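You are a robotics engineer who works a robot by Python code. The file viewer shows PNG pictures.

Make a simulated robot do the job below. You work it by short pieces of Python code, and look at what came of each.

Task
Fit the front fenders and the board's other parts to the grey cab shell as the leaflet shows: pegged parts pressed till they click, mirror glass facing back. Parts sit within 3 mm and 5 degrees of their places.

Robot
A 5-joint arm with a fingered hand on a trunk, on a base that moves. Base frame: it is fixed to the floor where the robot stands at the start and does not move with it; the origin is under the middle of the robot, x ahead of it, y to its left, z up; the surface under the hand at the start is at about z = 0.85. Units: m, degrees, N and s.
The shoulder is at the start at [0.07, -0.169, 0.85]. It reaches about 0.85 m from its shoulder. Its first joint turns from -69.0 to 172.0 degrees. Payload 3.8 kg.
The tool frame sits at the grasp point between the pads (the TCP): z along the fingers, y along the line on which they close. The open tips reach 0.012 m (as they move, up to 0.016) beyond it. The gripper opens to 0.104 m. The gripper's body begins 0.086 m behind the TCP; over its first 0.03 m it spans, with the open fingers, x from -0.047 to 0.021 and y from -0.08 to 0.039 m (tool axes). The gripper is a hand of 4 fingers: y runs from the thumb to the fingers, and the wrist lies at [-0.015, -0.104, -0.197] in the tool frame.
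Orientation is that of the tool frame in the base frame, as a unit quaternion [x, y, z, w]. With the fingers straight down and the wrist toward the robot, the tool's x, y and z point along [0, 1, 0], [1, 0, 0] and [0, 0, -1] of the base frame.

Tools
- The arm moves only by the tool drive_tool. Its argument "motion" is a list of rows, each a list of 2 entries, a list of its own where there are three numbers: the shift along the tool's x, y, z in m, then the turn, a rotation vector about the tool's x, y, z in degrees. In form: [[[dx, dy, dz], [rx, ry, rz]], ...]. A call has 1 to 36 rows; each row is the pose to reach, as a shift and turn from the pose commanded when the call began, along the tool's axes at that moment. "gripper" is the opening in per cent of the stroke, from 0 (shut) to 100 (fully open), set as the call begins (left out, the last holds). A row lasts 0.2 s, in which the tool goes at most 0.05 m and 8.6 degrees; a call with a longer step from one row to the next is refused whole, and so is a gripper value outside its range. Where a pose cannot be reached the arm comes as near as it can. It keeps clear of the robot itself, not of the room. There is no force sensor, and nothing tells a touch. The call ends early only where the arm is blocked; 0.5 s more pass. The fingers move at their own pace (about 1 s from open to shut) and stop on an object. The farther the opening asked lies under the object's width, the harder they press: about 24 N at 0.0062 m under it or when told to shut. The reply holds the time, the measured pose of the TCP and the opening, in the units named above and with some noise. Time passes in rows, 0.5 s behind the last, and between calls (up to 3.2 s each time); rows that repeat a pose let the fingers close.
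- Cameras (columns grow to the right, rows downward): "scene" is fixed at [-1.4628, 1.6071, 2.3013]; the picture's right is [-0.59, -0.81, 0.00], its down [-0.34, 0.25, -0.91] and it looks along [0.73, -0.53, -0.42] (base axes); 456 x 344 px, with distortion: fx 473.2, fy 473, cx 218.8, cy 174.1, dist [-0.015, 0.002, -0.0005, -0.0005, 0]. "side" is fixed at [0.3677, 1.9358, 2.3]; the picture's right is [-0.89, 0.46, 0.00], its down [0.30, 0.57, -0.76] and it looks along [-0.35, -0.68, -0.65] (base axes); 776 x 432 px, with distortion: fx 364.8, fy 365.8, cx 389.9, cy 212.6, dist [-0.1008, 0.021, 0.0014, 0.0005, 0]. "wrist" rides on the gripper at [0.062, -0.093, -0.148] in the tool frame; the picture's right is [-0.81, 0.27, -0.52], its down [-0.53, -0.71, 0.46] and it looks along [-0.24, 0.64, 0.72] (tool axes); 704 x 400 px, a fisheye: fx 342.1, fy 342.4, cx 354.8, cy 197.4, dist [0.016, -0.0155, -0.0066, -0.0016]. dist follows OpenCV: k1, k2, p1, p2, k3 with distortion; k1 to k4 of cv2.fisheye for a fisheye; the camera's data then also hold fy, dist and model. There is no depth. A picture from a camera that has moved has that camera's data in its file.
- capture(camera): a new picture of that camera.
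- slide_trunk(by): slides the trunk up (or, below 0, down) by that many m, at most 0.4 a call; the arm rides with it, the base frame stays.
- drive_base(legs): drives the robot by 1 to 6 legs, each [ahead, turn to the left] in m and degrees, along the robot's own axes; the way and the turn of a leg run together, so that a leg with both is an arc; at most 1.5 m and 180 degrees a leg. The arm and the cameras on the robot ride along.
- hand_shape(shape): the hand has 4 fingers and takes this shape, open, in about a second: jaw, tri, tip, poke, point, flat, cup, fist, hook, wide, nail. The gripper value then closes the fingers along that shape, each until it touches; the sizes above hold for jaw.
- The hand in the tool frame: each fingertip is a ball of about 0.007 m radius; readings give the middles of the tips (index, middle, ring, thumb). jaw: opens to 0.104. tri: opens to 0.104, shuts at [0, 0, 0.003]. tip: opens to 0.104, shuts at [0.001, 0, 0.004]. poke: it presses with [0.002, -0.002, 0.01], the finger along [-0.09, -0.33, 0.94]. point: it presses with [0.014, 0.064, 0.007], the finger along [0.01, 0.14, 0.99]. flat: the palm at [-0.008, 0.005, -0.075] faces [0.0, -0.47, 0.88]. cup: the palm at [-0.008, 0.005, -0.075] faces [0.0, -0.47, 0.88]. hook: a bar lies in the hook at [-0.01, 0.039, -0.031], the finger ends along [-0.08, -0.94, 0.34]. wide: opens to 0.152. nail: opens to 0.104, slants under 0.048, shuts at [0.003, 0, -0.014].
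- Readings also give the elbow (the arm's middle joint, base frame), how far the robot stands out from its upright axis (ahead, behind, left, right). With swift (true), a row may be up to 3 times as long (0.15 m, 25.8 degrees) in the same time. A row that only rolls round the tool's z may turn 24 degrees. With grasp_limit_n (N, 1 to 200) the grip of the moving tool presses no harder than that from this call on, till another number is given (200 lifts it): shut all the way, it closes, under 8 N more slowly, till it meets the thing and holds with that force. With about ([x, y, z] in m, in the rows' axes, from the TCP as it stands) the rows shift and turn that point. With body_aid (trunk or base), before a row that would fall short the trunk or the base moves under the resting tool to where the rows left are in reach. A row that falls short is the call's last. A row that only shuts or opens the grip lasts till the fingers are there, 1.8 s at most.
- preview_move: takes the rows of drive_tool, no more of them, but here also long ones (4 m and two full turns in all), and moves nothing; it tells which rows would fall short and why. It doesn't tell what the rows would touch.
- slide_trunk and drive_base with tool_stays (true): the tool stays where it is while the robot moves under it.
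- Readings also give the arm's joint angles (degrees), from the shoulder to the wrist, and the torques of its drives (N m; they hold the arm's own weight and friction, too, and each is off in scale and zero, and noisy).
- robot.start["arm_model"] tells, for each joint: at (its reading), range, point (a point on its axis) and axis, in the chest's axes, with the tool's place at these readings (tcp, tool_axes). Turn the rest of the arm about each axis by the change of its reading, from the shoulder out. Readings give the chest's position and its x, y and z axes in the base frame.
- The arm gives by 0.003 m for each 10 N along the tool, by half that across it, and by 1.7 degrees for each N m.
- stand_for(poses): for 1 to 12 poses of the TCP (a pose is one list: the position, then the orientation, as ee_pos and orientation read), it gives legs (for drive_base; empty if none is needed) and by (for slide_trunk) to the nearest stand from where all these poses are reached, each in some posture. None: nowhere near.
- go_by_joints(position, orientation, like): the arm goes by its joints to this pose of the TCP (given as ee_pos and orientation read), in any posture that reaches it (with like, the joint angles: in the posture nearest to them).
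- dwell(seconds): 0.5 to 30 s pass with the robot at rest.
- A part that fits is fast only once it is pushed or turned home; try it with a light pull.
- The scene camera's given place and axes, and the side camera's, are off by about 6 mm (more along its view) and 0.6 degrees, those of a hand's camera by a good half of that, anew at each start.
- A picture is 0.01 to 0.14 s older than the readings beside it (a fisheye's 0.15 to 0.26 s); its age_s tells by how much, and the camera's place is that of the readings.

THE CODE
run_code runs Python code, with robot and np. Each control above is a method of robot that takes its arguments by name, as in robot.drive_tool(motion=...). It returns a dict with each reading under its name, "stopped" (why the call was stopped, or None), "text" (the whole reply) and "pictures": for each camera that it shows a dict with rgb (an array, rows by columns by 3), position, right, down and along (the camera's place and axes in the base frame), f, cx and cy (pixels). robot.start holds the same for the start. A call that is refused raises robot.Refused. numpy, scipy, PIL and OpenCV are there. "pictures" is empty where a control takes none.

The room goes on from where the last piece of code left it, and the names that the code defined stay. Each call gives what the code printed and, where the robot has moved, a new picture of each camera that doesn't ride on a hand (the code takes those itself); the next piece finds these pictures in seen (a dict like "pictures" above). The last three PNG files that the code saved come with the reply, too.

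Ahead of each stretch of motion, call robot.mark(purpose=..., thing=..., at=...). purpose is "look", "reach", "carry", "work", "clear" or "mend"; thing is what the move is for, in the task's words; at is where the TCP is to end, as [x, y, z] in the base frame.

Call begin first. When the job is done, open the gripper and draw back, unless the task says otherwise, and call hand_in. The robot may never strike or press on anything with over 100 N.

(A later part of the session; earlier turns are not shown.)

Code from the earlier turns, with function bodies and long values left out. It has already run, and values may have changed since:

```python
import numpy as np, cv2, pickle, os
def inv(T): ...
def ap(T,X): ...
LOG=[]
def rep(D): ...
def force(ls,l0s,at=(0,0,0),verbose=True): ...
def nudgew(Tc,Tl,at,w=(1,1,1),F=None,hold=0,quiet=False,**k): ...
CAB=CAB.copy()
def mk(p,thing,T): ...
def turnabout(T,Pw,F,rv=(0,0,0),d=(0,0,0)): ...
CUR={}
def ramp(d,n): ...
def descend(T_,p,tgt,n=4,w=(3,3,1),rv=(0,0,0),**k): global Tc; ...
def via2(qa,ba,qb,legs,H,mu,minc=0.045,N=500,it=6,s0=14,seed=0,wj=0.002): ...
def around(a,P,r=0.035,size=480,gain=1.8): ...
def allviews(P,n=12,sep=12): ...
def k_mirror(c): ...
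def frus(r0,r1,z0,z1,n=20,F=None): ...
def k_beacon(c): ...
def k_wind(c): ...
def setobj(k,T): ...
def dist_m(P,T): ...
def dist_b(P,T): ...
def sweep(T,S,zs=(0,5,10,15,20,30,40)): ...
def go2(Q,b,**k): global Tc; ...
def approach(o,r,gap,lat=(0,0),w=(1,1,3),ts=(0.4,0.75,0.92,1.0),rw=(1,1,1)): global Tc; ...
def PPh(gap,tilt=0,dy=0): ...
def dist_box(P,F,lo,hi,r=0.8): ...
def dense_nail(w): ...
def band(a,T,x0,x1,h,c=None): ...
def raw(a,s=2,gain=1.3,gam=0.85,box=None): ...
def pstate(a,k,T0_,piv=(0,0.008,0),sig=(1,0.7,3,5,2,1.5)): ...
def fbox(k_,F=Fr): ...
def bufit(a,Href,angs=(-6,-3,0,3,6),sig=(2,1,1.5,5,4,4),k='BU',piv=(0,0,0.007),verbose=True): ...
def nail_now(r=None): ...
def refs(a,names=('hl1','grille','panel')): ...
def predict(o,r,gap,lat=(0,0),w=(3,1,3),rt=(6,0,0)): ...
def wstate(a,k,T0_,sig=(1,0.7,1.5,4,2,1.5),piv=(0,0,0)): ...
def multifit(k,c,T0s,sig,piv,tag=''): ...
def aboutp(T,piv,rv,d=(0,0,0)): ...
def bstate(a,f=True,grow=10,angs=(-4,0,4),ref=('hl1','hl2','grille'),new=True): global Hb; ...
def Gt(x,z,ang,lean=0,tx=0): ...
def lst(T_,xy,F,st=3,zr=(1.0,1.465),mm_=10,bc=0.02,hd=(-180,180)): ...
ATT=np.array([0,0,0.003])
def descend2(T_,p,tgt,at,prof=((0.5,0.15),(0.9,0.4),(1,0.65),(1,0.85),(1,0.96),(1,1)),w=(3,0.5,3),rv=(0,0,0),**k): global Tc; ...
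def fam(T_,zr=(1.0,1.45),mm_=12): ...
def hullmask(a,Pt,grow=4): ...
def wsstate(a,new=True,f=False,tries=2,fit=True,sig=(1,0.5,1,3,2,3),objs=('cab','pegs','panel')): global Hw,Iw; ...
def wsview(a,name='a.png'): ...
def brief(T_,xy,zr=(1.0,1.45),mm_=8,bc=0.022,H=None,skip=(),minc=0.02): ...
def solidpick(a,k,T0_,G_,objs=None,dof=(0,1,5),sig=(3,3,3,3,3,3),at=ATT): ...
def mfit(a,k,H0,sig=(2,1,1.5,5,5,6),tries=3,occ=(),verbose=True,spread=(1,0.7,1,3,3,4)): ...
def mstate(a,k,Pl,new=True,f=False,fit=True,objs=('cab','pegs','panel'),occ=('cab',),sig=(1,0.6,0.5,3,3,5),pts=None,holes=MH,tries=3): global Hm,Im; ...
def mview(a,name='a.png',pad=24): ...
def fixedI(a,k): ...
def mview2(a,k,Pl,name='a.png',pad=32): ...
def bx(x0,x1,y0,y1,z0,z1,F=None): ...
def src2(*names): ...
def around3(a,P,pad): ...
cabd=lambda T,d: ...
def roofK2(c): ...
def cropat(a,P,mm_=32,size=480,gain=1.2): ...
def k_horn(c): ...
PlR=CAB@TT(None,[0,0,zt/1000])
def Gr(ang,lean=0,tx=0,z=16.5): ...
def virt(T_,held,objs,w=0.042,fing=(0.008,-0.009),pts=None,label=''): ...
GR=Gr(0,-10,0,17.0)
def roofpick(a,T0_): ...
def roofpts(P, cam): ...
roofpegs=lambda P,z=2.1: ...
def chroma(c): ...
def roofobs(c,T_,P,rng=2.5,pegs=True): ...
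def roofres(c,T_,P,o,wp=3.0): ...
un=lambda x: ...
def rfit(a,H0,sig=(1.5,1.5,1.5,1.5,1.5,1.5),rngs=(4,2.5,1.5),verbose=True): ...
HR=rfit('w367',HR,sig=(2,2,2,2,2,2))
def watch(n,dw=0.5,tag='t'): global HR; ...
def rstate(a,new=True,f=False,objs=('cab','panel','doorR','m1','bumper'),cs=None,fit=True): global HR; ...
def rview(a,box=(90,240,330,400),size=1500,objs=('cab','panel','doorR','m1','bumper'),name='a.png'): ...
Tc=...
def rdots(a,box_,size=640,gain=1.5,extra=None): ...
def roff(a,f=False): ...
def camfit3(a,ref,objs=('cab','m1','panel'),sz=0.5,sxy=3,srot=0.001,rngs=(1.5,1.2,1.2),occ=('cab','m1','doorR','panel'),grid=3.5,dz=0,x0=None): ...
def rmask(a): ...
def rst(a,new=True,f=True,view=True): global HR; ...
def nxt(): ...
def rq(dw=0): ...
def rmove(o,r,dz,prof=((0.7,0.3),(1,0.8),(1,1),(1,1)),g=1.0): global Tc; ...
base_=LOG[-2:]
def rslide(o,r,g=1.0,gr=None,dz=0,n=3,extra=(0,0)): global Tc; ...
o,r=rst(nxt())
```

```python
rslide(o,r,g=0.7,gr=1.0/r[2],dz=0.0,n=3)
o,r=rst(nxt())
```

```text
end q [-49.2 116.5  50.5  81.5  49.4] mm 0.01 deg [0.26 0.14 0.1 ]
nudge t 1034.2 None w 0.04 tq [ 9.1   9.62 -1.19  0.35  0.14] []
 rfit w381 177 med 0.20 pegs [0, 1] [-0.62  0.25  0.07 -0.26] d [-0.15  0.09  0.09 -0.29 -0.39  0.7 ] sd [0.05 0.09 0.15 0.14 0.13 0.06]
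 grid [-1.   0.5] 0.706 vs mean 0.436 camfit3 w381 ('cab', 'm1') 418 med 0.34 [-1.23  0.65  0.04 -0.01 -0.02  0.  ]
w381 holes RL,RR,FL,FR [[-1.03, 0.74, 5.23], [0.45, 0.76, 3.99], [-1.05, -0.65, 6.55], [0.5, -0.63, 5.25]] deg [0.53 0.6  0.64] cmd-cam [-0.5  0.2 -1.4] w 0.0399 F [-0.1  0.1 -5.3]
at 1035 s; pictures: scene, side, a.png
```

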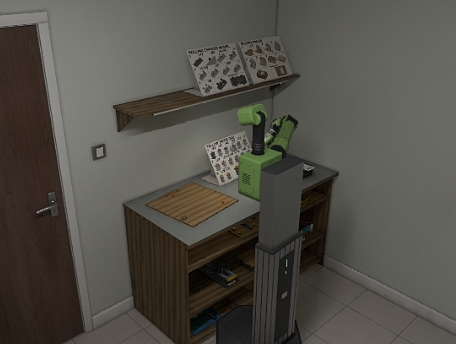

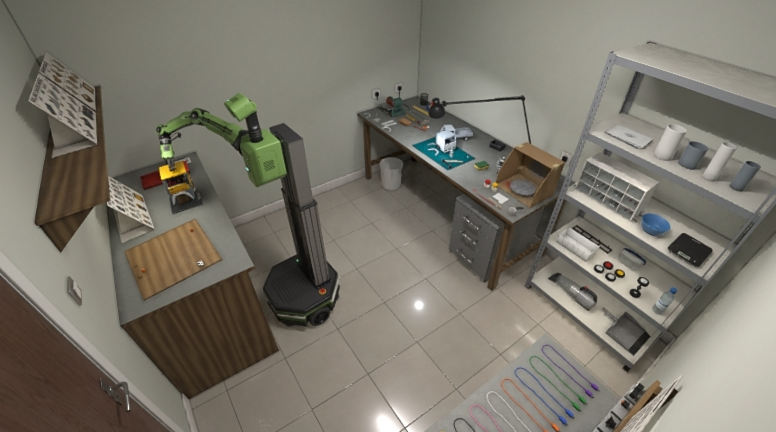

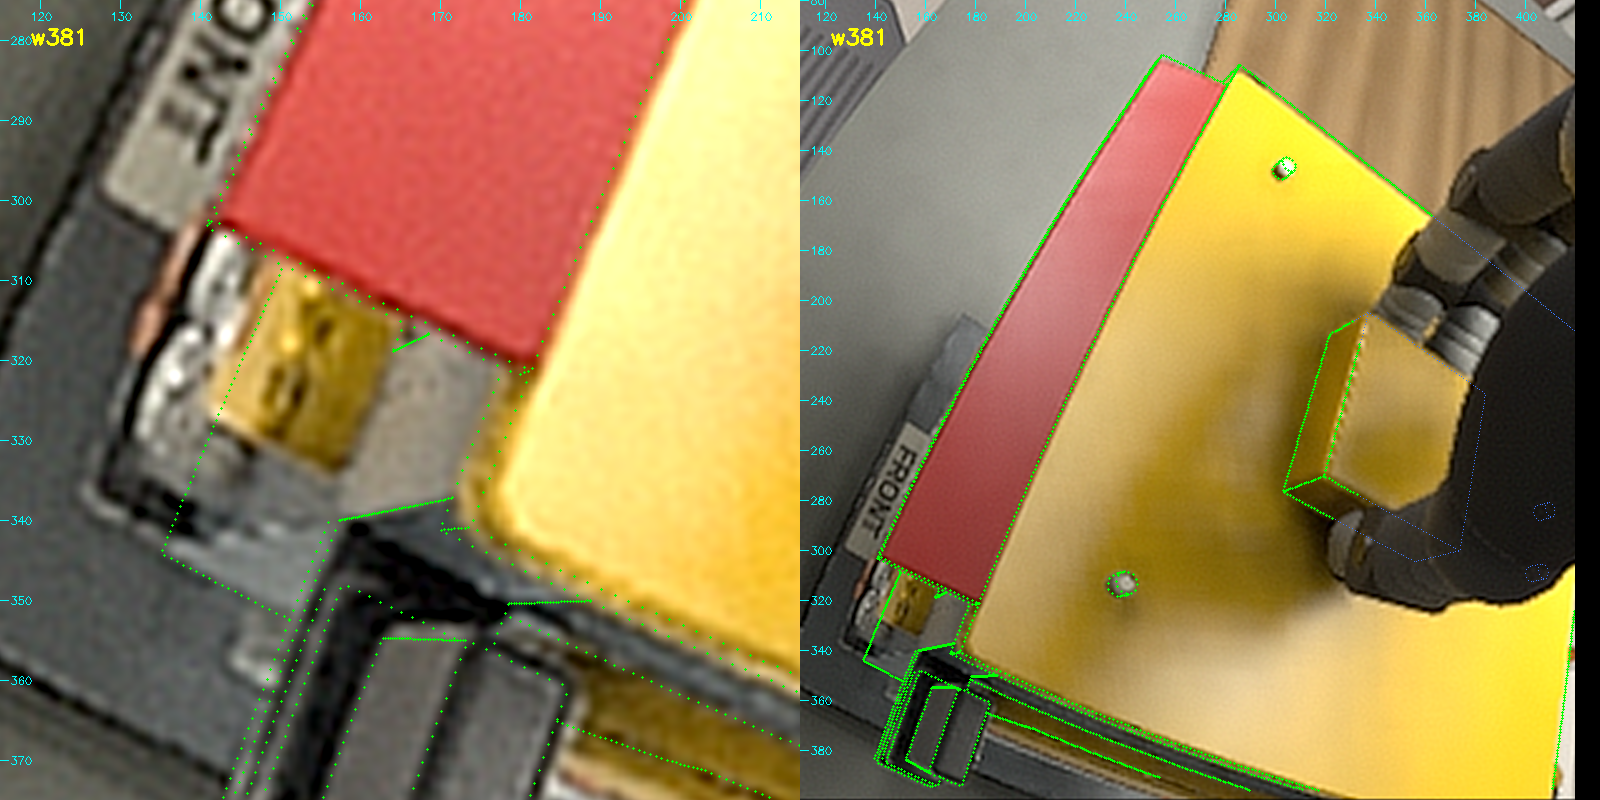

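```python
rslide(o,r,g=0.7,gr=0.0,dz=0.9,n=2)
o,r=rst(nxt())
```

```text
end q [-49.1 116.5  50.4  81.6  49.5] mm 0.00 deg [0.01 0.   0.  ]
nudge t 1035.8 None w 0.039 tq [ 9.14 10.07 -1.48  0.38  0.16] []
 rfit w382 177 med 0.24 pegs [0, 1] [-0.51  0.46  0.09 -0.1 ] d [-0.08 -0.13 -0.54 -0.15 -0.34  0.35] sd [0.05 0.09 0.17 0.15 0.15 0.06]
 grid [-0.75 -0.75] 0.691 vs mean 0.429 camfit3 w382 ('cab', 'm1') 395 med 0.40 [-0.92 -0.4   0.11  0.01 -0.01 -0.  ]
w382 holes RL,RR,FL,FR [[-0.75, 0.57, 4.24], [0.5, 0.58, 3.15], [-0.77, -0.61, 5.48], [0.54, -0.6, 4.34]] deg [0.47 0.56 0.54] cmd-cam [-0.6  0.1 -0.1] w 0.0389 F [-0.9 -0.5 -3.8]
at 1036 s; pictures: scene, side, a.png
```

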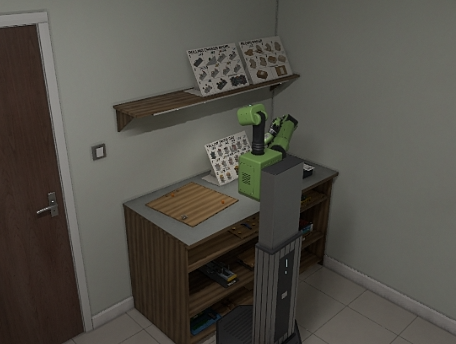

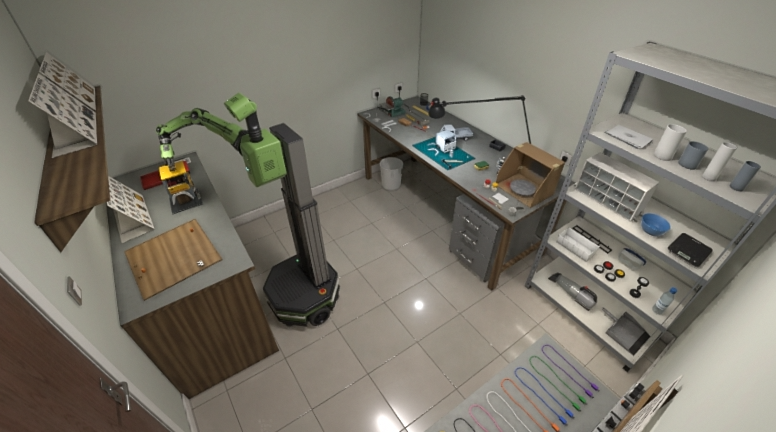

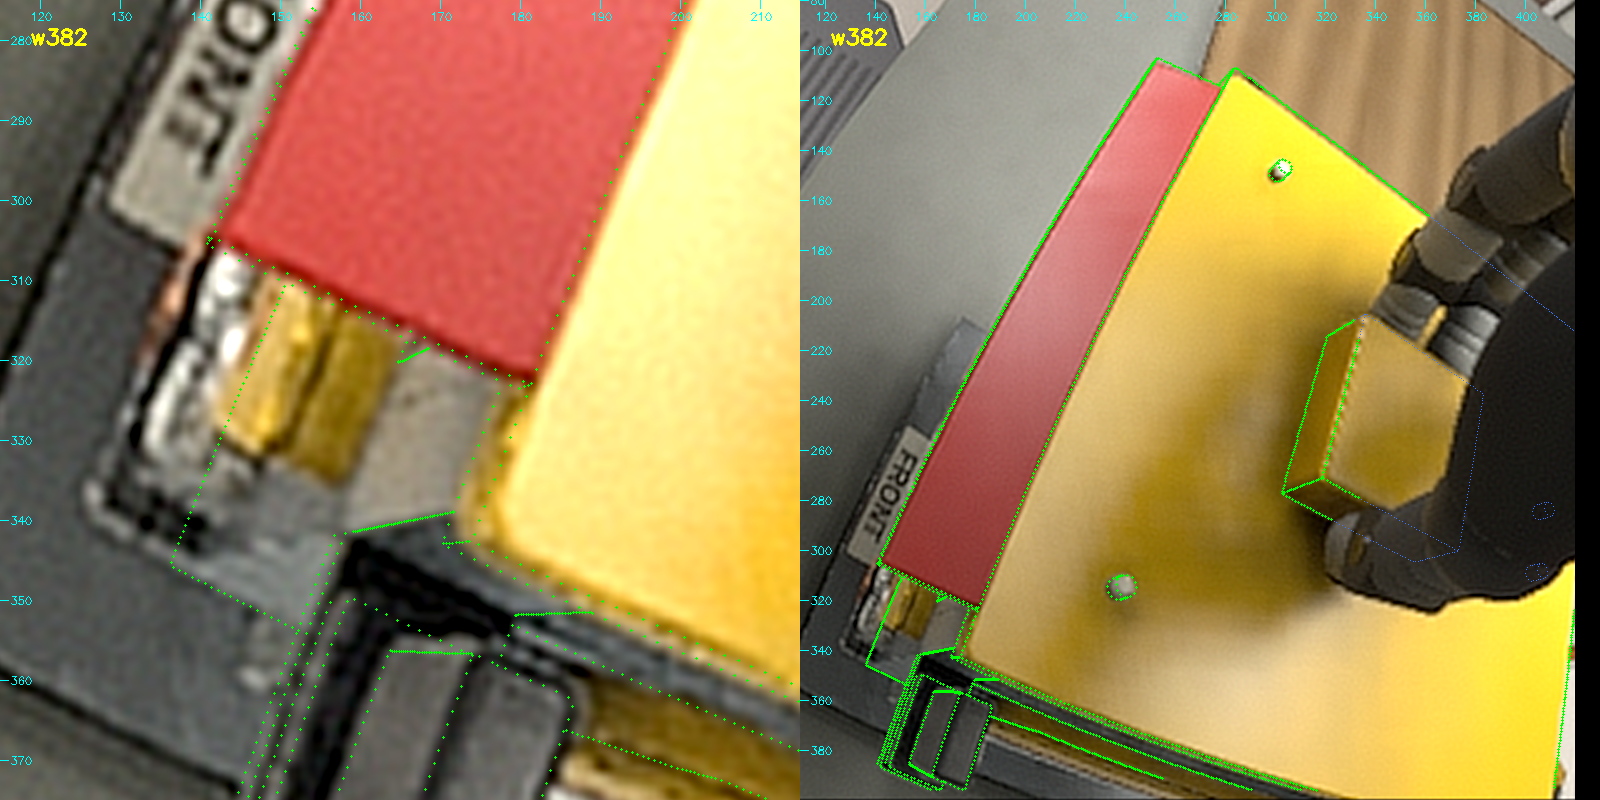

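```python
rslide(o,r,g=0.7,gr=1.0/r[2],dz=0.6,n=3)
o,r=rst(nxt())
```

```text
end q [-48.8 116.3  50.6  81.3  50.4] mm 0.01 deg [0.29 0.15 0.12]
nudge t 1037.2 None w 0.0387 tq [ 9.1  10.7  -1.89  0.49  0.11] []
 rfit w383 176 med 0.21 pegs [0, 1] [-0.56  0.14  0.09 -0.  ] d [-0.05  0.2  -0.24 -0.28 -0.18  0.57] sd [0.05 0.09 0.16 0.14 0.14 0.06]
 grid [-2.25  0.  ] 0.668 vs mean 0.409 camfit3 w383 ('cab', 'm1') 392 med 0.33 [-2.46  0.19  0.04 -0.01 -0.02  0.01]
w383 holes RL,RR,FL,FR [[-0.75, 0.66, 4.08], [0.42, 0.67, 3.16], [-0.76, -0.43, 5.13], [0.45, -0.43, 4.18]] deg [0.39 0.48 0.5 ] cmd-cam [-0.4  0.1  0.5] w 0.0388 F [-0.4 -0.2 -2.9]
at 1038 s; pictures: scene, side, a.png
```

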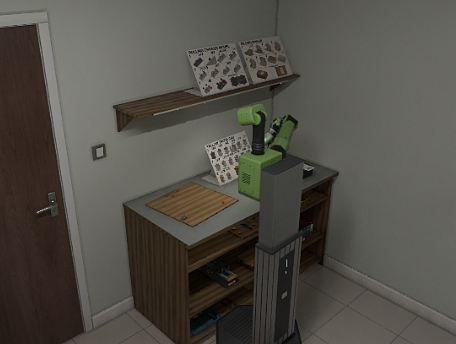

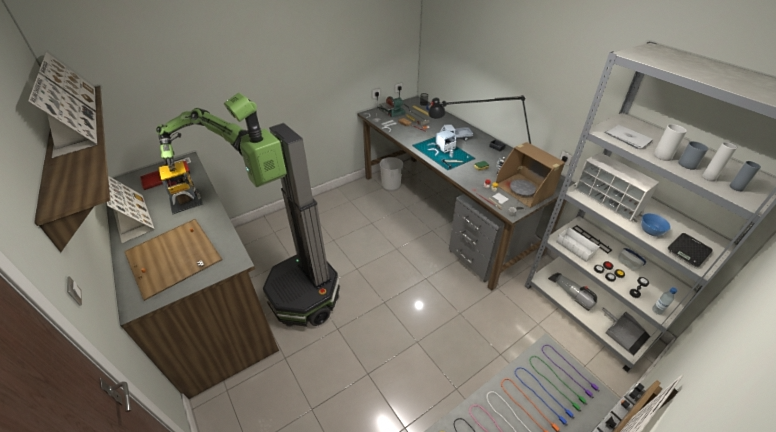

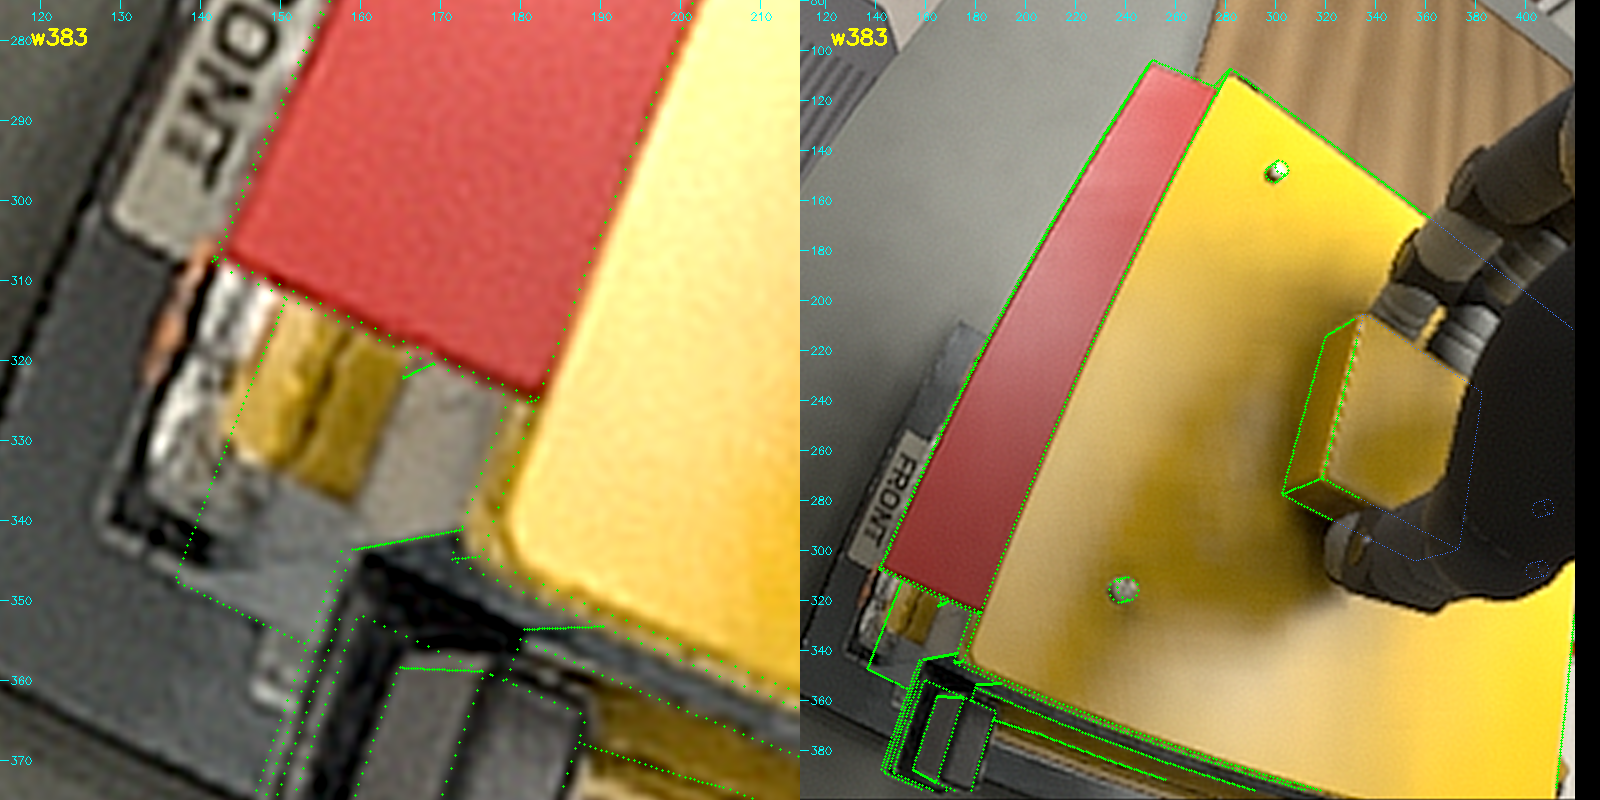

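```python
rslide(o,r,g=0.7,gr=0.5/r[2],dz=0.9,n=2)
o,r=rst(nxt())
```

```text
end q [-48.6 116.2  50.6  81.3  50.8] mm 0.00 deg [0.16 0.08 0.06]
nudge t 1038.8 None w 0.0389 tq [ 9.98 11.21 -1.29  0.55  0.13] []
 rfit w384 176 med 0.16 pegs [0, 1] [-0.53  0.38  0.95  0.4 ] d [-0.82 -0.16 -0.77 -0.15 -0.18 -2.63] sd [0.06 0.09 0.21 0.21 0.21 0.06]
 grid [-0.5   0.75] 0.700 vs mean 0.428 camfit3 w384 ('cab', 'm1') 473 med 0.34 [-0.67  0.76  0.03  0.01 -0.01 -0.  ]
w384 holes RL,RR,FL,FR [[2.94, -3.89, 4.44], [-3.26, -3.74, 3.29], [3.21, 1.89, 4.61], [-3.26, 2.04, 3.41]] deg [ 0.49  0.05 -2.65] cmd-cam [-1.   0.7  0.9] w 0.0389 F [ 0.2  1.2 -1.8]
at 1039 s; pictures: scene, side, a.png
```

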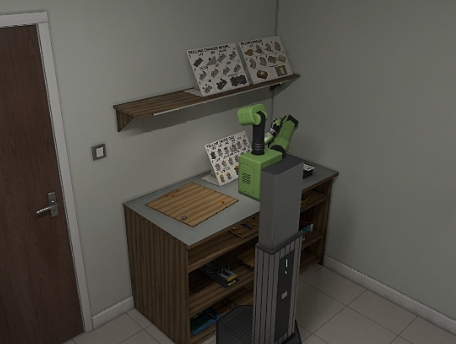

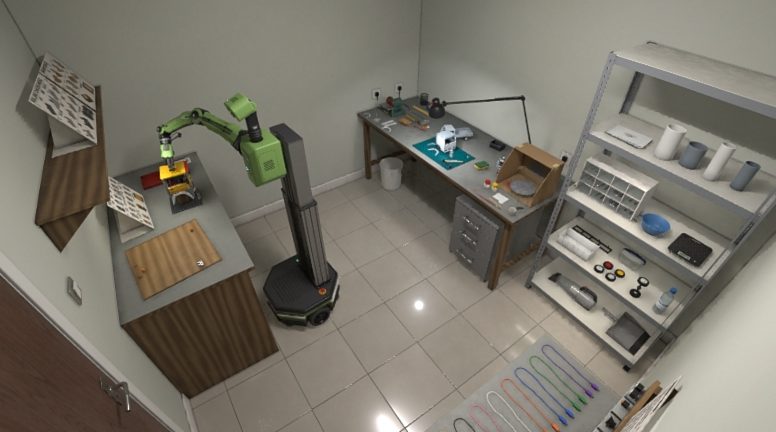

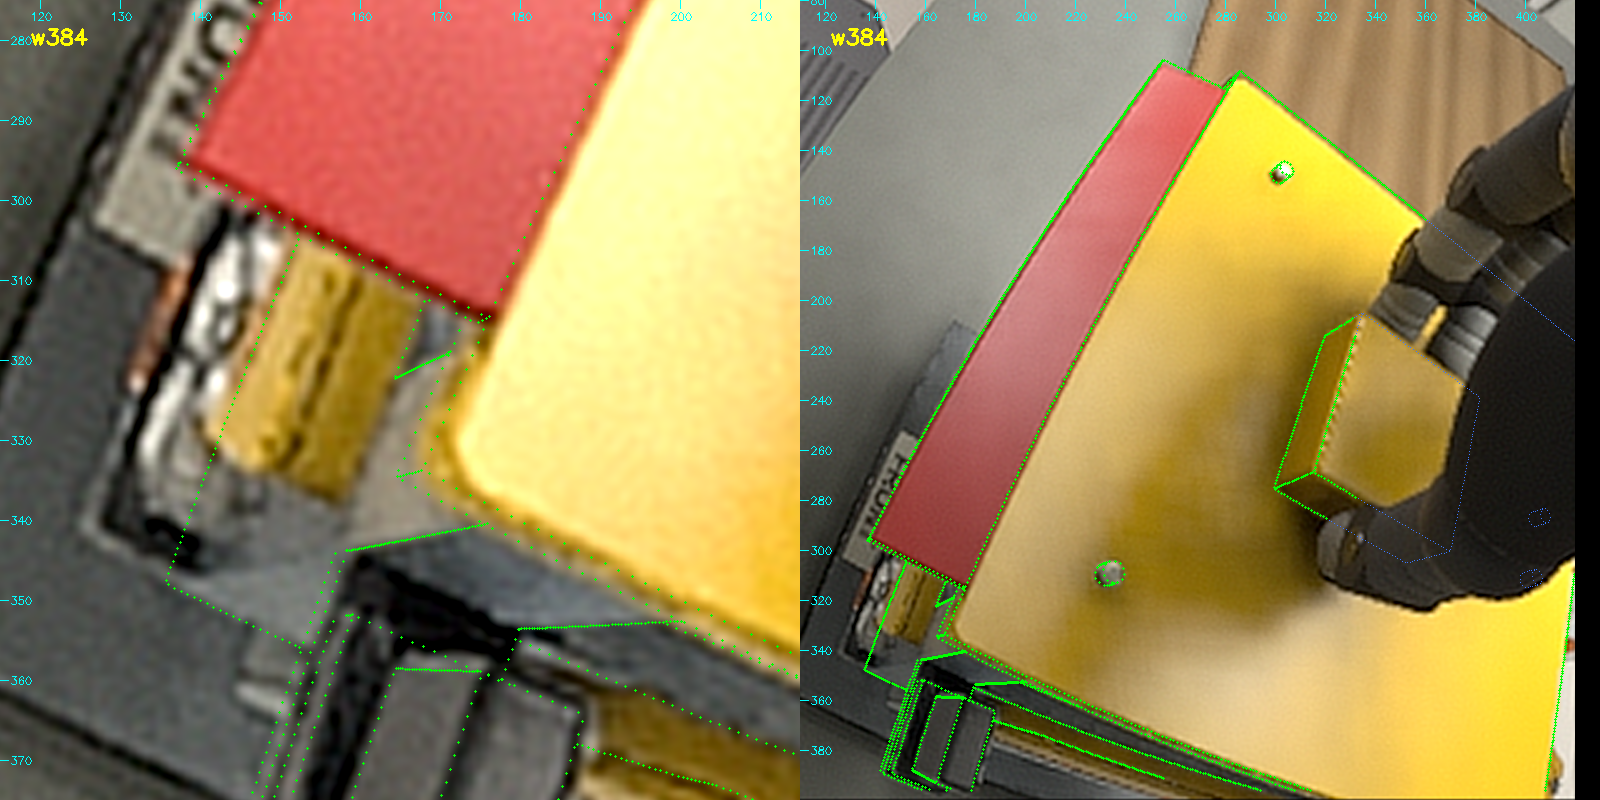

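```python
rslide(o,r,g=1.0,gr=4.0/-r[2],dz=-0.3,n=5,extra=(0.3,-0.2))
o,r=rst(nxt()); print(rep(inv(HR)@inv(GR)))
```

```text
end q [-49.8 117.3  49.8  82.6  47.6] mm 0.02 deg [-1.08 -0.58 -0.4 ]
nudge t 1041.0 None w 0.0395 tq [10.96 11.09 -1.55  0.68  0.06] []
 rfit w385 176 med 0.18 pegs [0, 1] [-0.39  0.2   0.08 -0.12] d [ 0.57 -0.55  0.57  0.59  0.7   0.24] sd [0.05 0.09 0.15 0.14 0.13 0.06]
 grid [-0.5   1.25] 0.704 vs mean 0.464 camfit3 w385 ('cab', 'm1') 397 med 0.36 [-0.66  1.67  0.02 -0.   -0.02 -0.  ]
w385 holes RL,RR,FL,FR [[-1.74, 1.01, 3.58], [0.18, 1.03, 2.29], [-1.76, -0.79, 4.65], [0.24, -0.77, 3.3]] deg [0.55 0.48 0.82] cmd-cam [0.3 0.2 1.5] w 0.0379 F [ 0.1  0.8 -0.5]
(array([-2.68,  0.36,  2.42]), array([ 2.12, -0.23, -3.98]))
at 1041 s; pictures: scene, side, a.png
```

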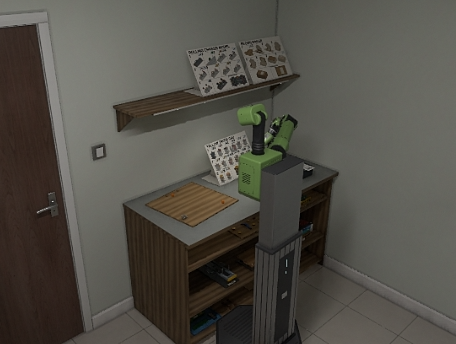

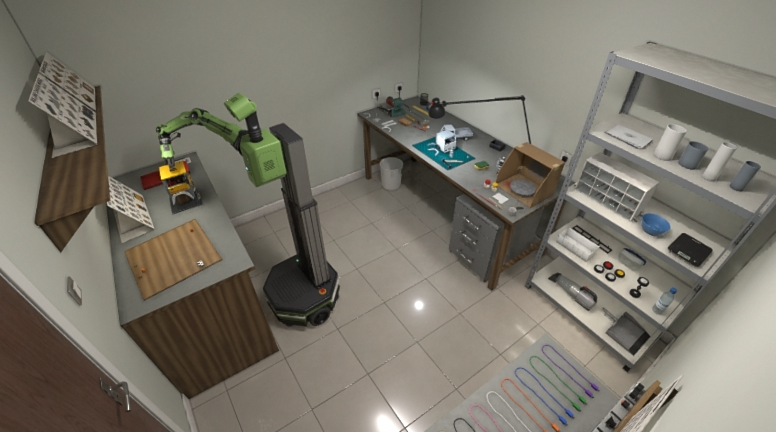

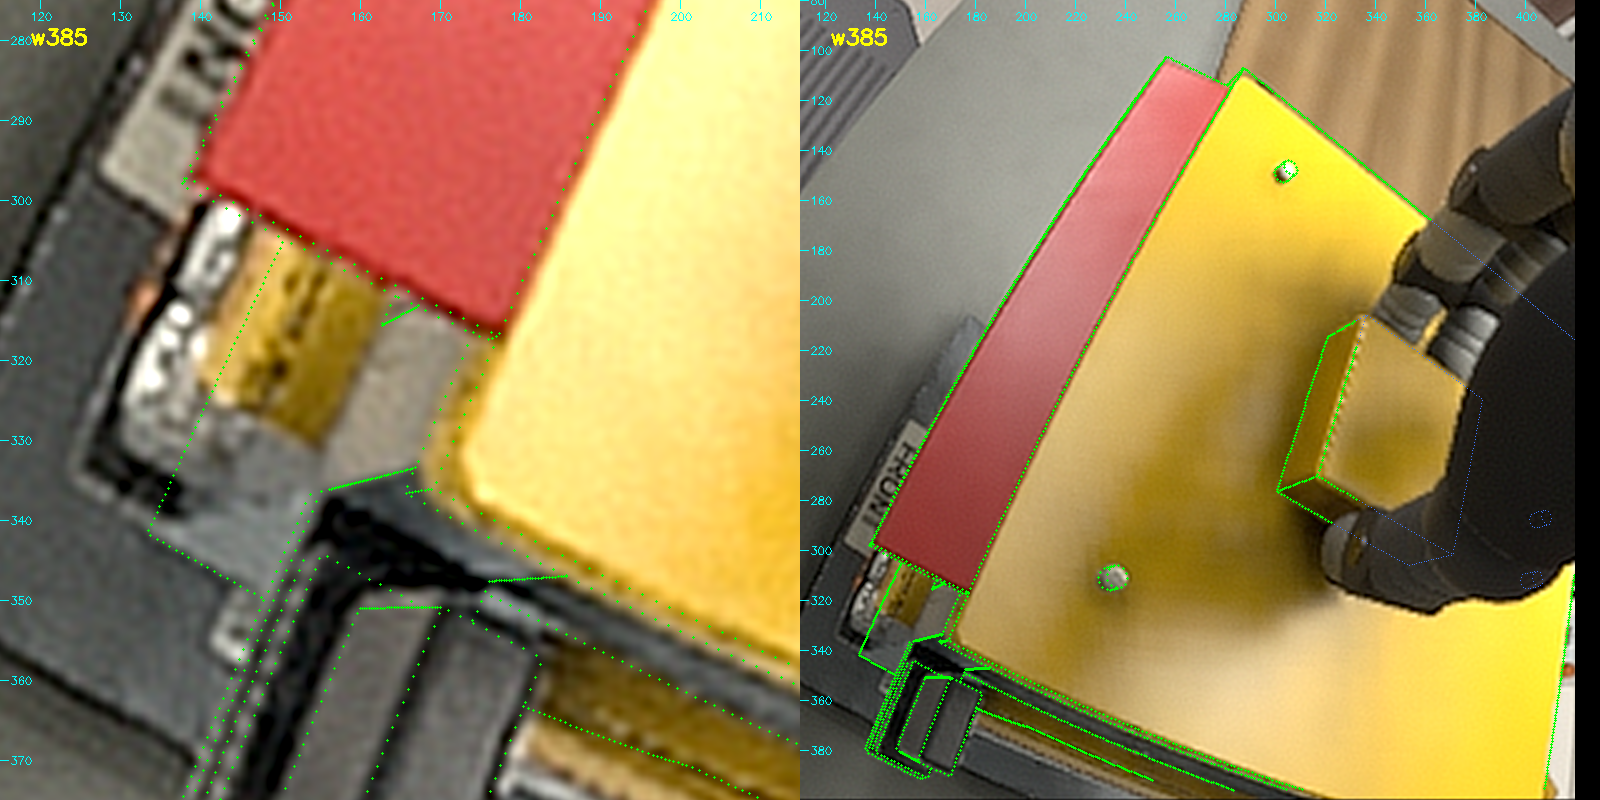

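```python
done=False
rslide(o,r,g=0.8,gr=1.15/r[2],dz=0.0,n=2); o,r=rq(dw=0)
for it in range(2):
    err=np.linalg.norm(o[:,:2],axis=1).max(); print('err',err.round(2))
    if err<0.65: done=True; break
    rslide(o,r,g=0.7,gr=1.1,dz=0.0,n=2); o,r=rq()
err=np.linalg.norm(o[:,:2],axis=1).max(); print('err',err.round(2))
if err<0.65:
    mk('work','roof',PlR@inv(HR)); rslide(o,r,g=0.3,gr=0.5,dz=-3.0,n=4); o,r=rst(nxt())
```

```text
end q [-49.5 117.1  50.1  82.1  48.6] mm 0.00 deg [0.19 0.1  0.07]
nudge t 1042.6 None w 0.0381 tq [10.8  10.83 -1.77  0.55  0.01] []
 rfit w386 177 med 0.17 pegs [0, 1] [-0.71  0.29  0.27  0.21] d [-0.36  0.57 -0.13 -0.08 -0.34 -0.84] sd [0.06 0.09 0.19 0.19 0.19 0.06]
 grid [-0.5  -1.25] 0.739 vs mean 0.444 camfit3 w386 ('cab', 'm1') 451 med 0.29 [-0.47 -0.94  0.01 -0.   -0.02 -0.  ]
w386 holes RL,RR,FL,FR [[0.82, -0.71, 5.71], [-1.12, -0.69, 4.74], [0.88, 1.1, 5.96], [-1.15, 1.12, 4.95]] deg [ 0.42  0.1  -0.83] cmd-cam [ 0.1  0.4 -0.4] w 0.0381 F [ 0.2  0.5 -0.7]
err 1.61
end q [-49.8 117.3  49.9  82.4  47.8] mm 0.01 deg [-0.27 -0.14 -0.1 ]
nudge t 1043.7 None w 0.0391 tq [ 9.86 11.01 -1.79  0.57  0.08] []
 rfit w387 176 med 0.16 pegs [0, 1] [-0.7   0.26  0.15 -0.02] d [ 0.   -0.07 -0.02  0.2   0.03 -0.89] sd [0.06 0.08 0.17 0.16 0.16 0.06]
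 grid [-1.75 -1.25] 0.737 vs mean 0.417 camfit3 w387 ('cab', 'm1') 458 med 0.33 [-1.83 -0.98  0.03  0.   -0.02 -0.  ]
w387 holes RL,RR,FL,FR [[0.92, -0.39, 5.96], [-1.29, -0.36, 4.69], [0.98, 1.67, 6.01], [-1.32, 1.69, 4.69]] deg [ 0.54  0.01 -0.94] cmd-cam [ 0.2 -0.2 -0.4] w 0.0391 F [ 0.3  0.4 -1.2]
err 2.15
end q [-50.2 117.6  49.5  82.8  46.9] mm 0.01 deg [-0.33 -0.18 -0.12]
nudge t 1044.8 None w 0.0381 tq [10.46 10.87 -1.65  0.62  0.09] []
 rfit w388 177 med 0.23 pegs [0, 1] [-0.59  0.11  0.15 -0.35] d [ 0.2  -0.48  0.27  0.46  0.2   1.55] sd [0.06 0.09 0.17 0.17 0.16 0.07]
 grid [-1.75  0.25] 0.696 vs mean 0.448 camfit3 w388 ('cab', 'm1') 362 med 0.35 [-1.51  0.22  0.02  0.   -0.01  0.  ]
w388 holes RL,RR,FL,FR [[-0.56, 1.45, 4.51], [2.67, 1.49, 3.87], [-0.6, -1.57, 5.02], [2.78, -1.53, 4.35]] deg [0.27 0.23 1.39] cmd-cam [-0.9 -0.3  0.7] w 0.0381 F [-0.   0.4 -1.3]
err 3.18
at 1045 s; pictures: scene, side
```

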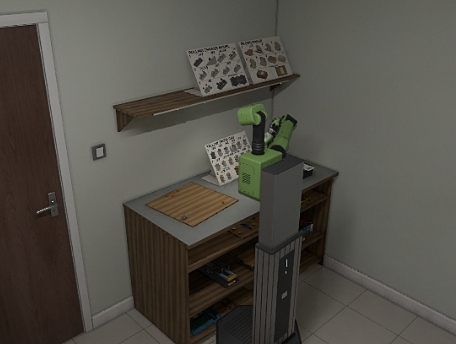

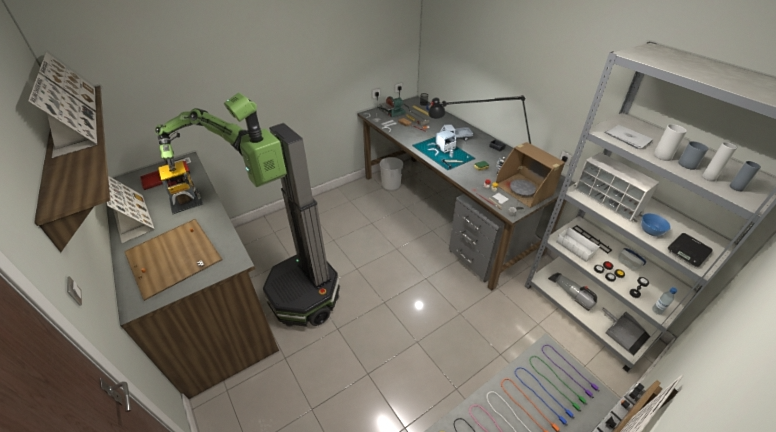

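```python
rslide(o,r,g=0.9,gr=1.5/r[2],dz=-1.3,n=3); o,r=rq(); print(rep(inv(HR)@inv(GR)))
for it in range(3):
    if r[2]<0.25: break
    rslide(o,r,g=0.8,gr=1.2/r[2],dz=0.0,n=3); o,r=rq(); print(rep(inv(HR)@inv(GR)))
o,r=rst(CUR['a'],new=False)
```

```text
end q [-49.7 117.1  50.   82.2  48. ] mm 0.01 deg [0.48 0.26 0.18]
nudge t 1046.1 None w 0.0386 tq [ 9.   10.16 -1.63  0.33  0.06] []
 rfit w389 176 med 0.19 pegs [0, 1] [-0.36  0.23  0.06  0.01] d [ 0.3   0.25  0.42 -0.43 -0.18  0.37] sd [0.05 0.09 0.14 0.12 0.13 0.06]
 grid [-2.25  0.  ] 0.675 vs mean 0.424 camfit3 w389 ('cab', 'm1') 394 med 0.31 [-2.28  0.21  0.03 -0.   -0.02 -0.01]
w389 holes RL,RR,FL,FR [[-0.43, 0.42, 4.48], [0.73, 0.43, 3.8], [-0.45, -0.67, 5.06], [0.76, -0.66, 4.36]] deg [0.29 0.26 0.5 ] cmd-cam [-0.5 -0.1 -0.2] w 0.0386 F [-0.1  0.  -2.5]
(array([-2.89,  0.05,  1.86]), array([ 1.97,  0.07, -4.17]))
end q [-49.3 116.8  50.3  81.8  49. ] mm 0.01 deg [0.34 0.18 0.13]
nudge t 1047.4 None w 0.0389 tq [ 9.96 10.61 -1.67  0.51  0.14] []
 rfit w390 176 med 0.20 pegs [0, 1] [-0.43  0.23  0.1   0.  ] d [ 0.3   0.15 -0.23 -0.63  0.15  0.36] sd [0.05 0.09 0.16 0.14 0.14 0.06]
 grid [-1.5  1. ] 0.687 vs mean 0.443 camfit3 w390 ('cab', 'm1') 427 med 0.36 [-1.62  1.23  0.01  0.   -0.   -0.01]
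w390 holes RL,RR,FL,FR [[-0.75, -0.1, 4.85], [-0.69, -0.1, 4.27], [-0.75, -0.17, 5.45], [-0.68, -0.16, 4.84]] deg [0.25 0.27 0.03] cmd-cam [ 0.6  0.2 -0.8] w 0.0389 F [-0.3 -0.3 -3. ]
(array([-3.15,  0.06,  2.1 ]), array([ 2.6 , -0.07, -4.53]))
 rfit w390 176 med 0.20 pegs [0, 1] [-0.44  0.23  0.09 -0.  ] d [ 0.    0.   -0.02  0.01  0.   -0.  ] sd [0.05 0.09 0.15 0.13 0.14 0.06]
 grid [-1.5  1. ] 0.687 vs mean 0.443 camfit3 w390 ('cab', 'm1') 427 med 0.36 [-1.62  1.23  0.01  0.   -0.   -0.01]
w390 holes RL,RR,FL,FR [[-0.75, -0.09, 4.84], [-0.69, -0.09, 4.24], [-0.75, -0.16, 5.45], [-0.68, -0.16, 4.82]] deg [0.26 0.27 0.03] cmd-cam [ 0.6  0.2 -0.8] w 0.0389 F [-0.3 -0.3 -3. ]
at 1047 s; pictures: scene, side, a.png
```

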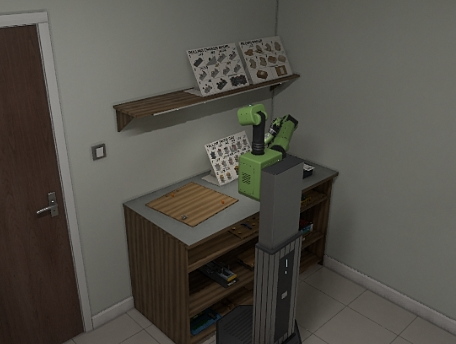

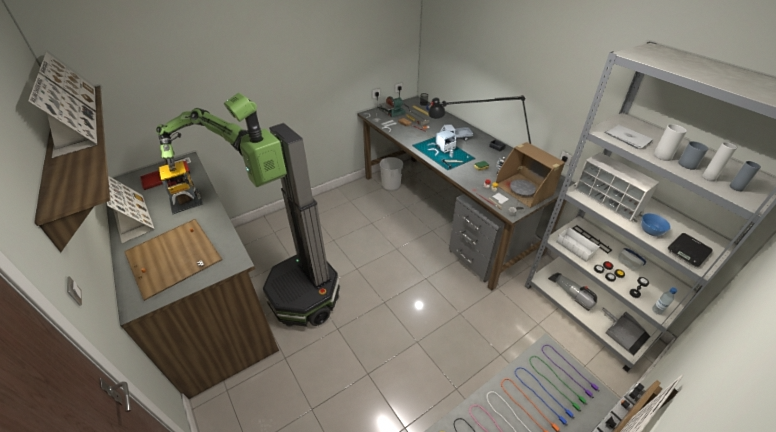

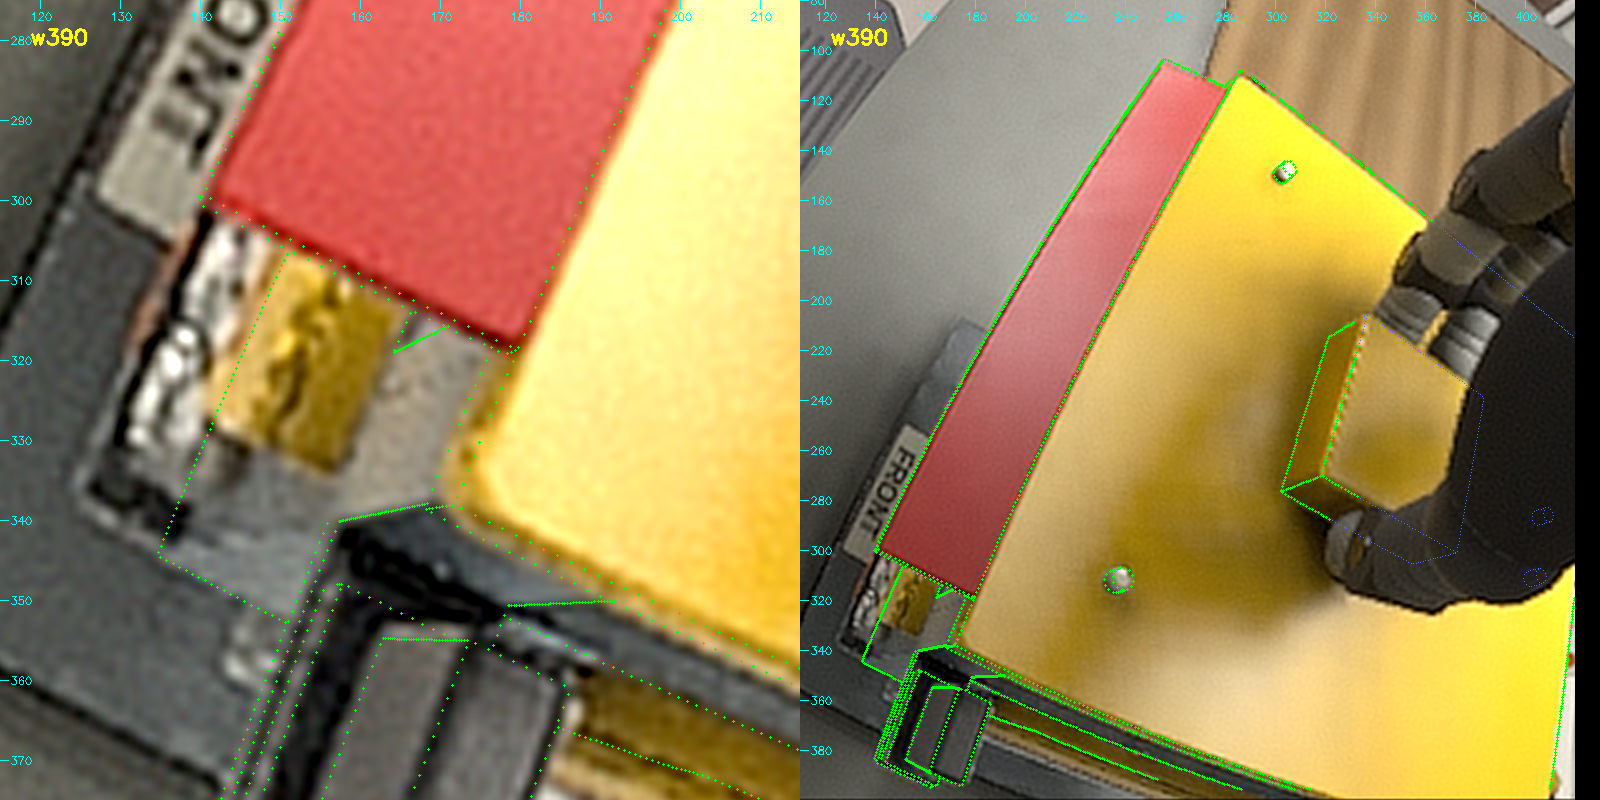

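```python
def rshift(d,rz=0,n=3):
    global Tc
    at=CUR['at']; Tk=Tc.copy(); Pp=ap(Tk,at)
    Tc=nudgew(Tc,[turnabout(Tk,Pp,CAB,rv=np.array([0,0,rz*u]),d=np.array(d)*u) for u in list(np.arange(1,n+1)/n)+[1]],at,w=(4,4,4),F=CAB,quiet=True)
rshift((1.1,0.15,-0.3)); o,r=rst(nxt())
```

```text
rfit w391 177 med 0.17 pegs [0, 1] [-0.54 -0.04 -0.   -0.12] d [-0.31  0.14  0.    0.12  0.09 -0.79] sd [0.05 0.09 0.13 0.11 0.11 0.06]
 grid [-0.75 -1.  ] 0.709 vs mean 0.422 camfit3 w391 ('cab', 'm1') 454 med 0.35 [-0.87 -0.66  0.06 -0.   -0.02  0.  ]
w391 holes RL,RR,FL,FR [[1.64, -0.53, 4.52], [-0.34, -0.52, 3.9], [1.7, 1.31, 5.25], [-0.37, 1.33, 4.6]] deg [ 0.27  0.32 -0.85] cmd-cam [-0.  -0.1 -0.8] w 0.0406 F [-0.7  0.1 -2.9]
at 1049 s; pictures: scene, side, a.png
```

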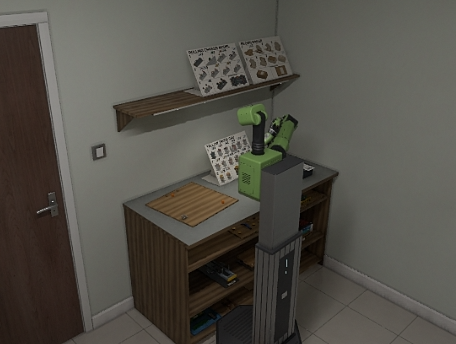

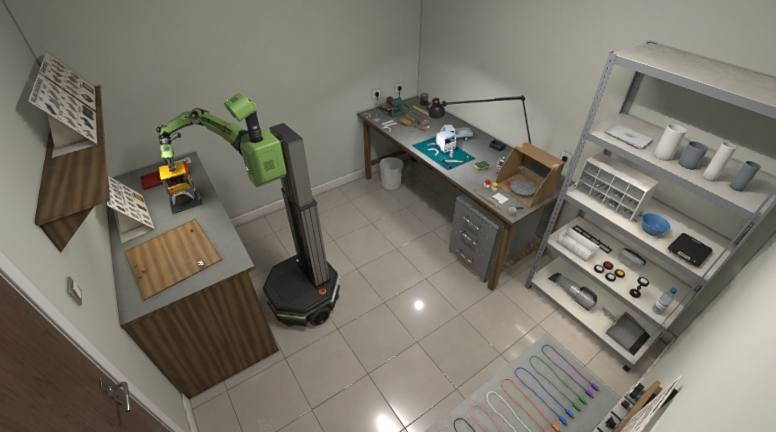

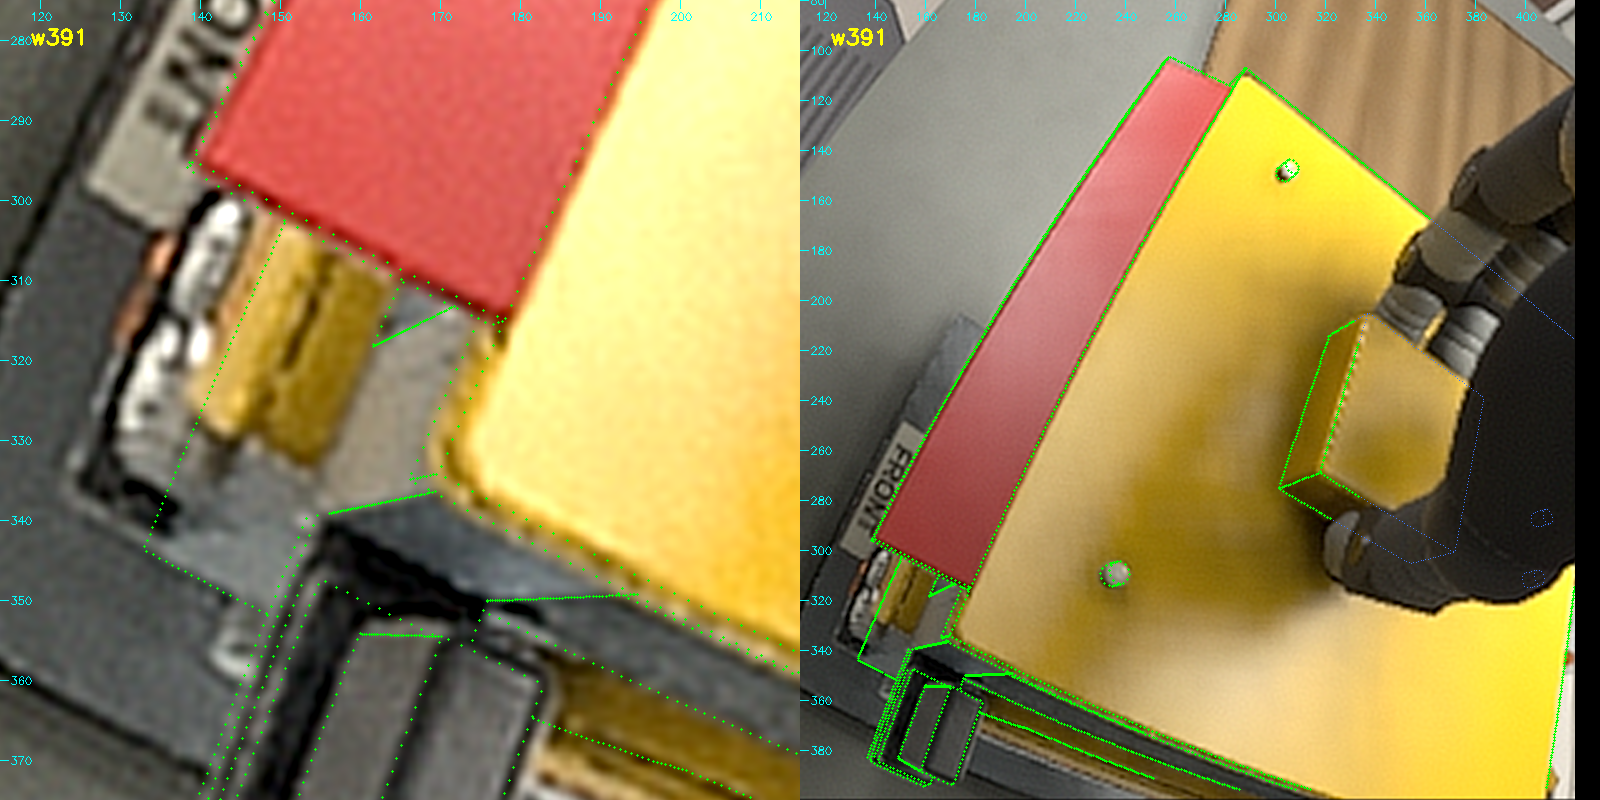

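```python
def rq2():
    import io,contextlib
    with contextlib.redirect_stdout(io.StringIO()): o,r=rq()
    F_=force(LOG[-1:],base_,ATT,verbose=False); print(CUR['a'],'c',o[:,:2].mean(0).round(2),'yaw %.2f'%r[2],'gap',o[:,2].round(1),'Fz %.1f'%F_[2],'inhand',*rep(inv(HR)@inv(GR))); return o,r,F_
def dropped(o,F_): return o[:,2].min()<2.6 or (o[:,2].mean()<3.4 and F_[2]>-2)
rshift((-0.5,-0.3,-0.4),rz=1.6); o,r,F_=rq2()
for it in range(3):
    if dropped(o,F_): break
    c_=o[:,:2].mean(0); rz=-np.sign(r[2])*np.clip(abs(r[2])*1.5+0.3,0.5,1.6) if abs(r[2])>0.12 else 0
    rshift((-0.7*c_[0],-0.7*c_[1],0),rz=rz); o,r,F_=rq2()
o,r=rst(CUR['a'],new=False)
```

```text
w392 c [0.76 0.2 ] yaw -0.82 gap [2.8 2.5 2.4 2.1] Fz -5.3 inhand [-3.    0.17  2.04] [ 2.05  0.38 -2.65]
 rfit w392 175 med 0.17 pegs [0, 1] [-0.49  0.22  1.15  0.15] d [-0.    0.    0.    0.   -0.01 -0.  ] sd [0.07 0.09 0.2  0.2  0.21 0.06]
 grid [-1.5  1. ] 0.678 vs mean 0.438 camfit3 w392 ('cab', 'm1') 415 med 0.35 [-1.7   1.27  0.09  0.01 -0.01 -0.01]
w392 holes RL,RR,FL,FR [[1.71, -0.7, 2.79], [-0.19, -0.68, 2.53], [1.77, 1.08, 2.4], [-0.22, 1.1, 2.12]] deg [ 0.11 -0.19 -0.82] cmd-cam [-0.5 -0.6  0.9] w 0.0387 F [-0.1  0.8 -4.4]
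at 1050 s; pictures: scene, side, a.png
```

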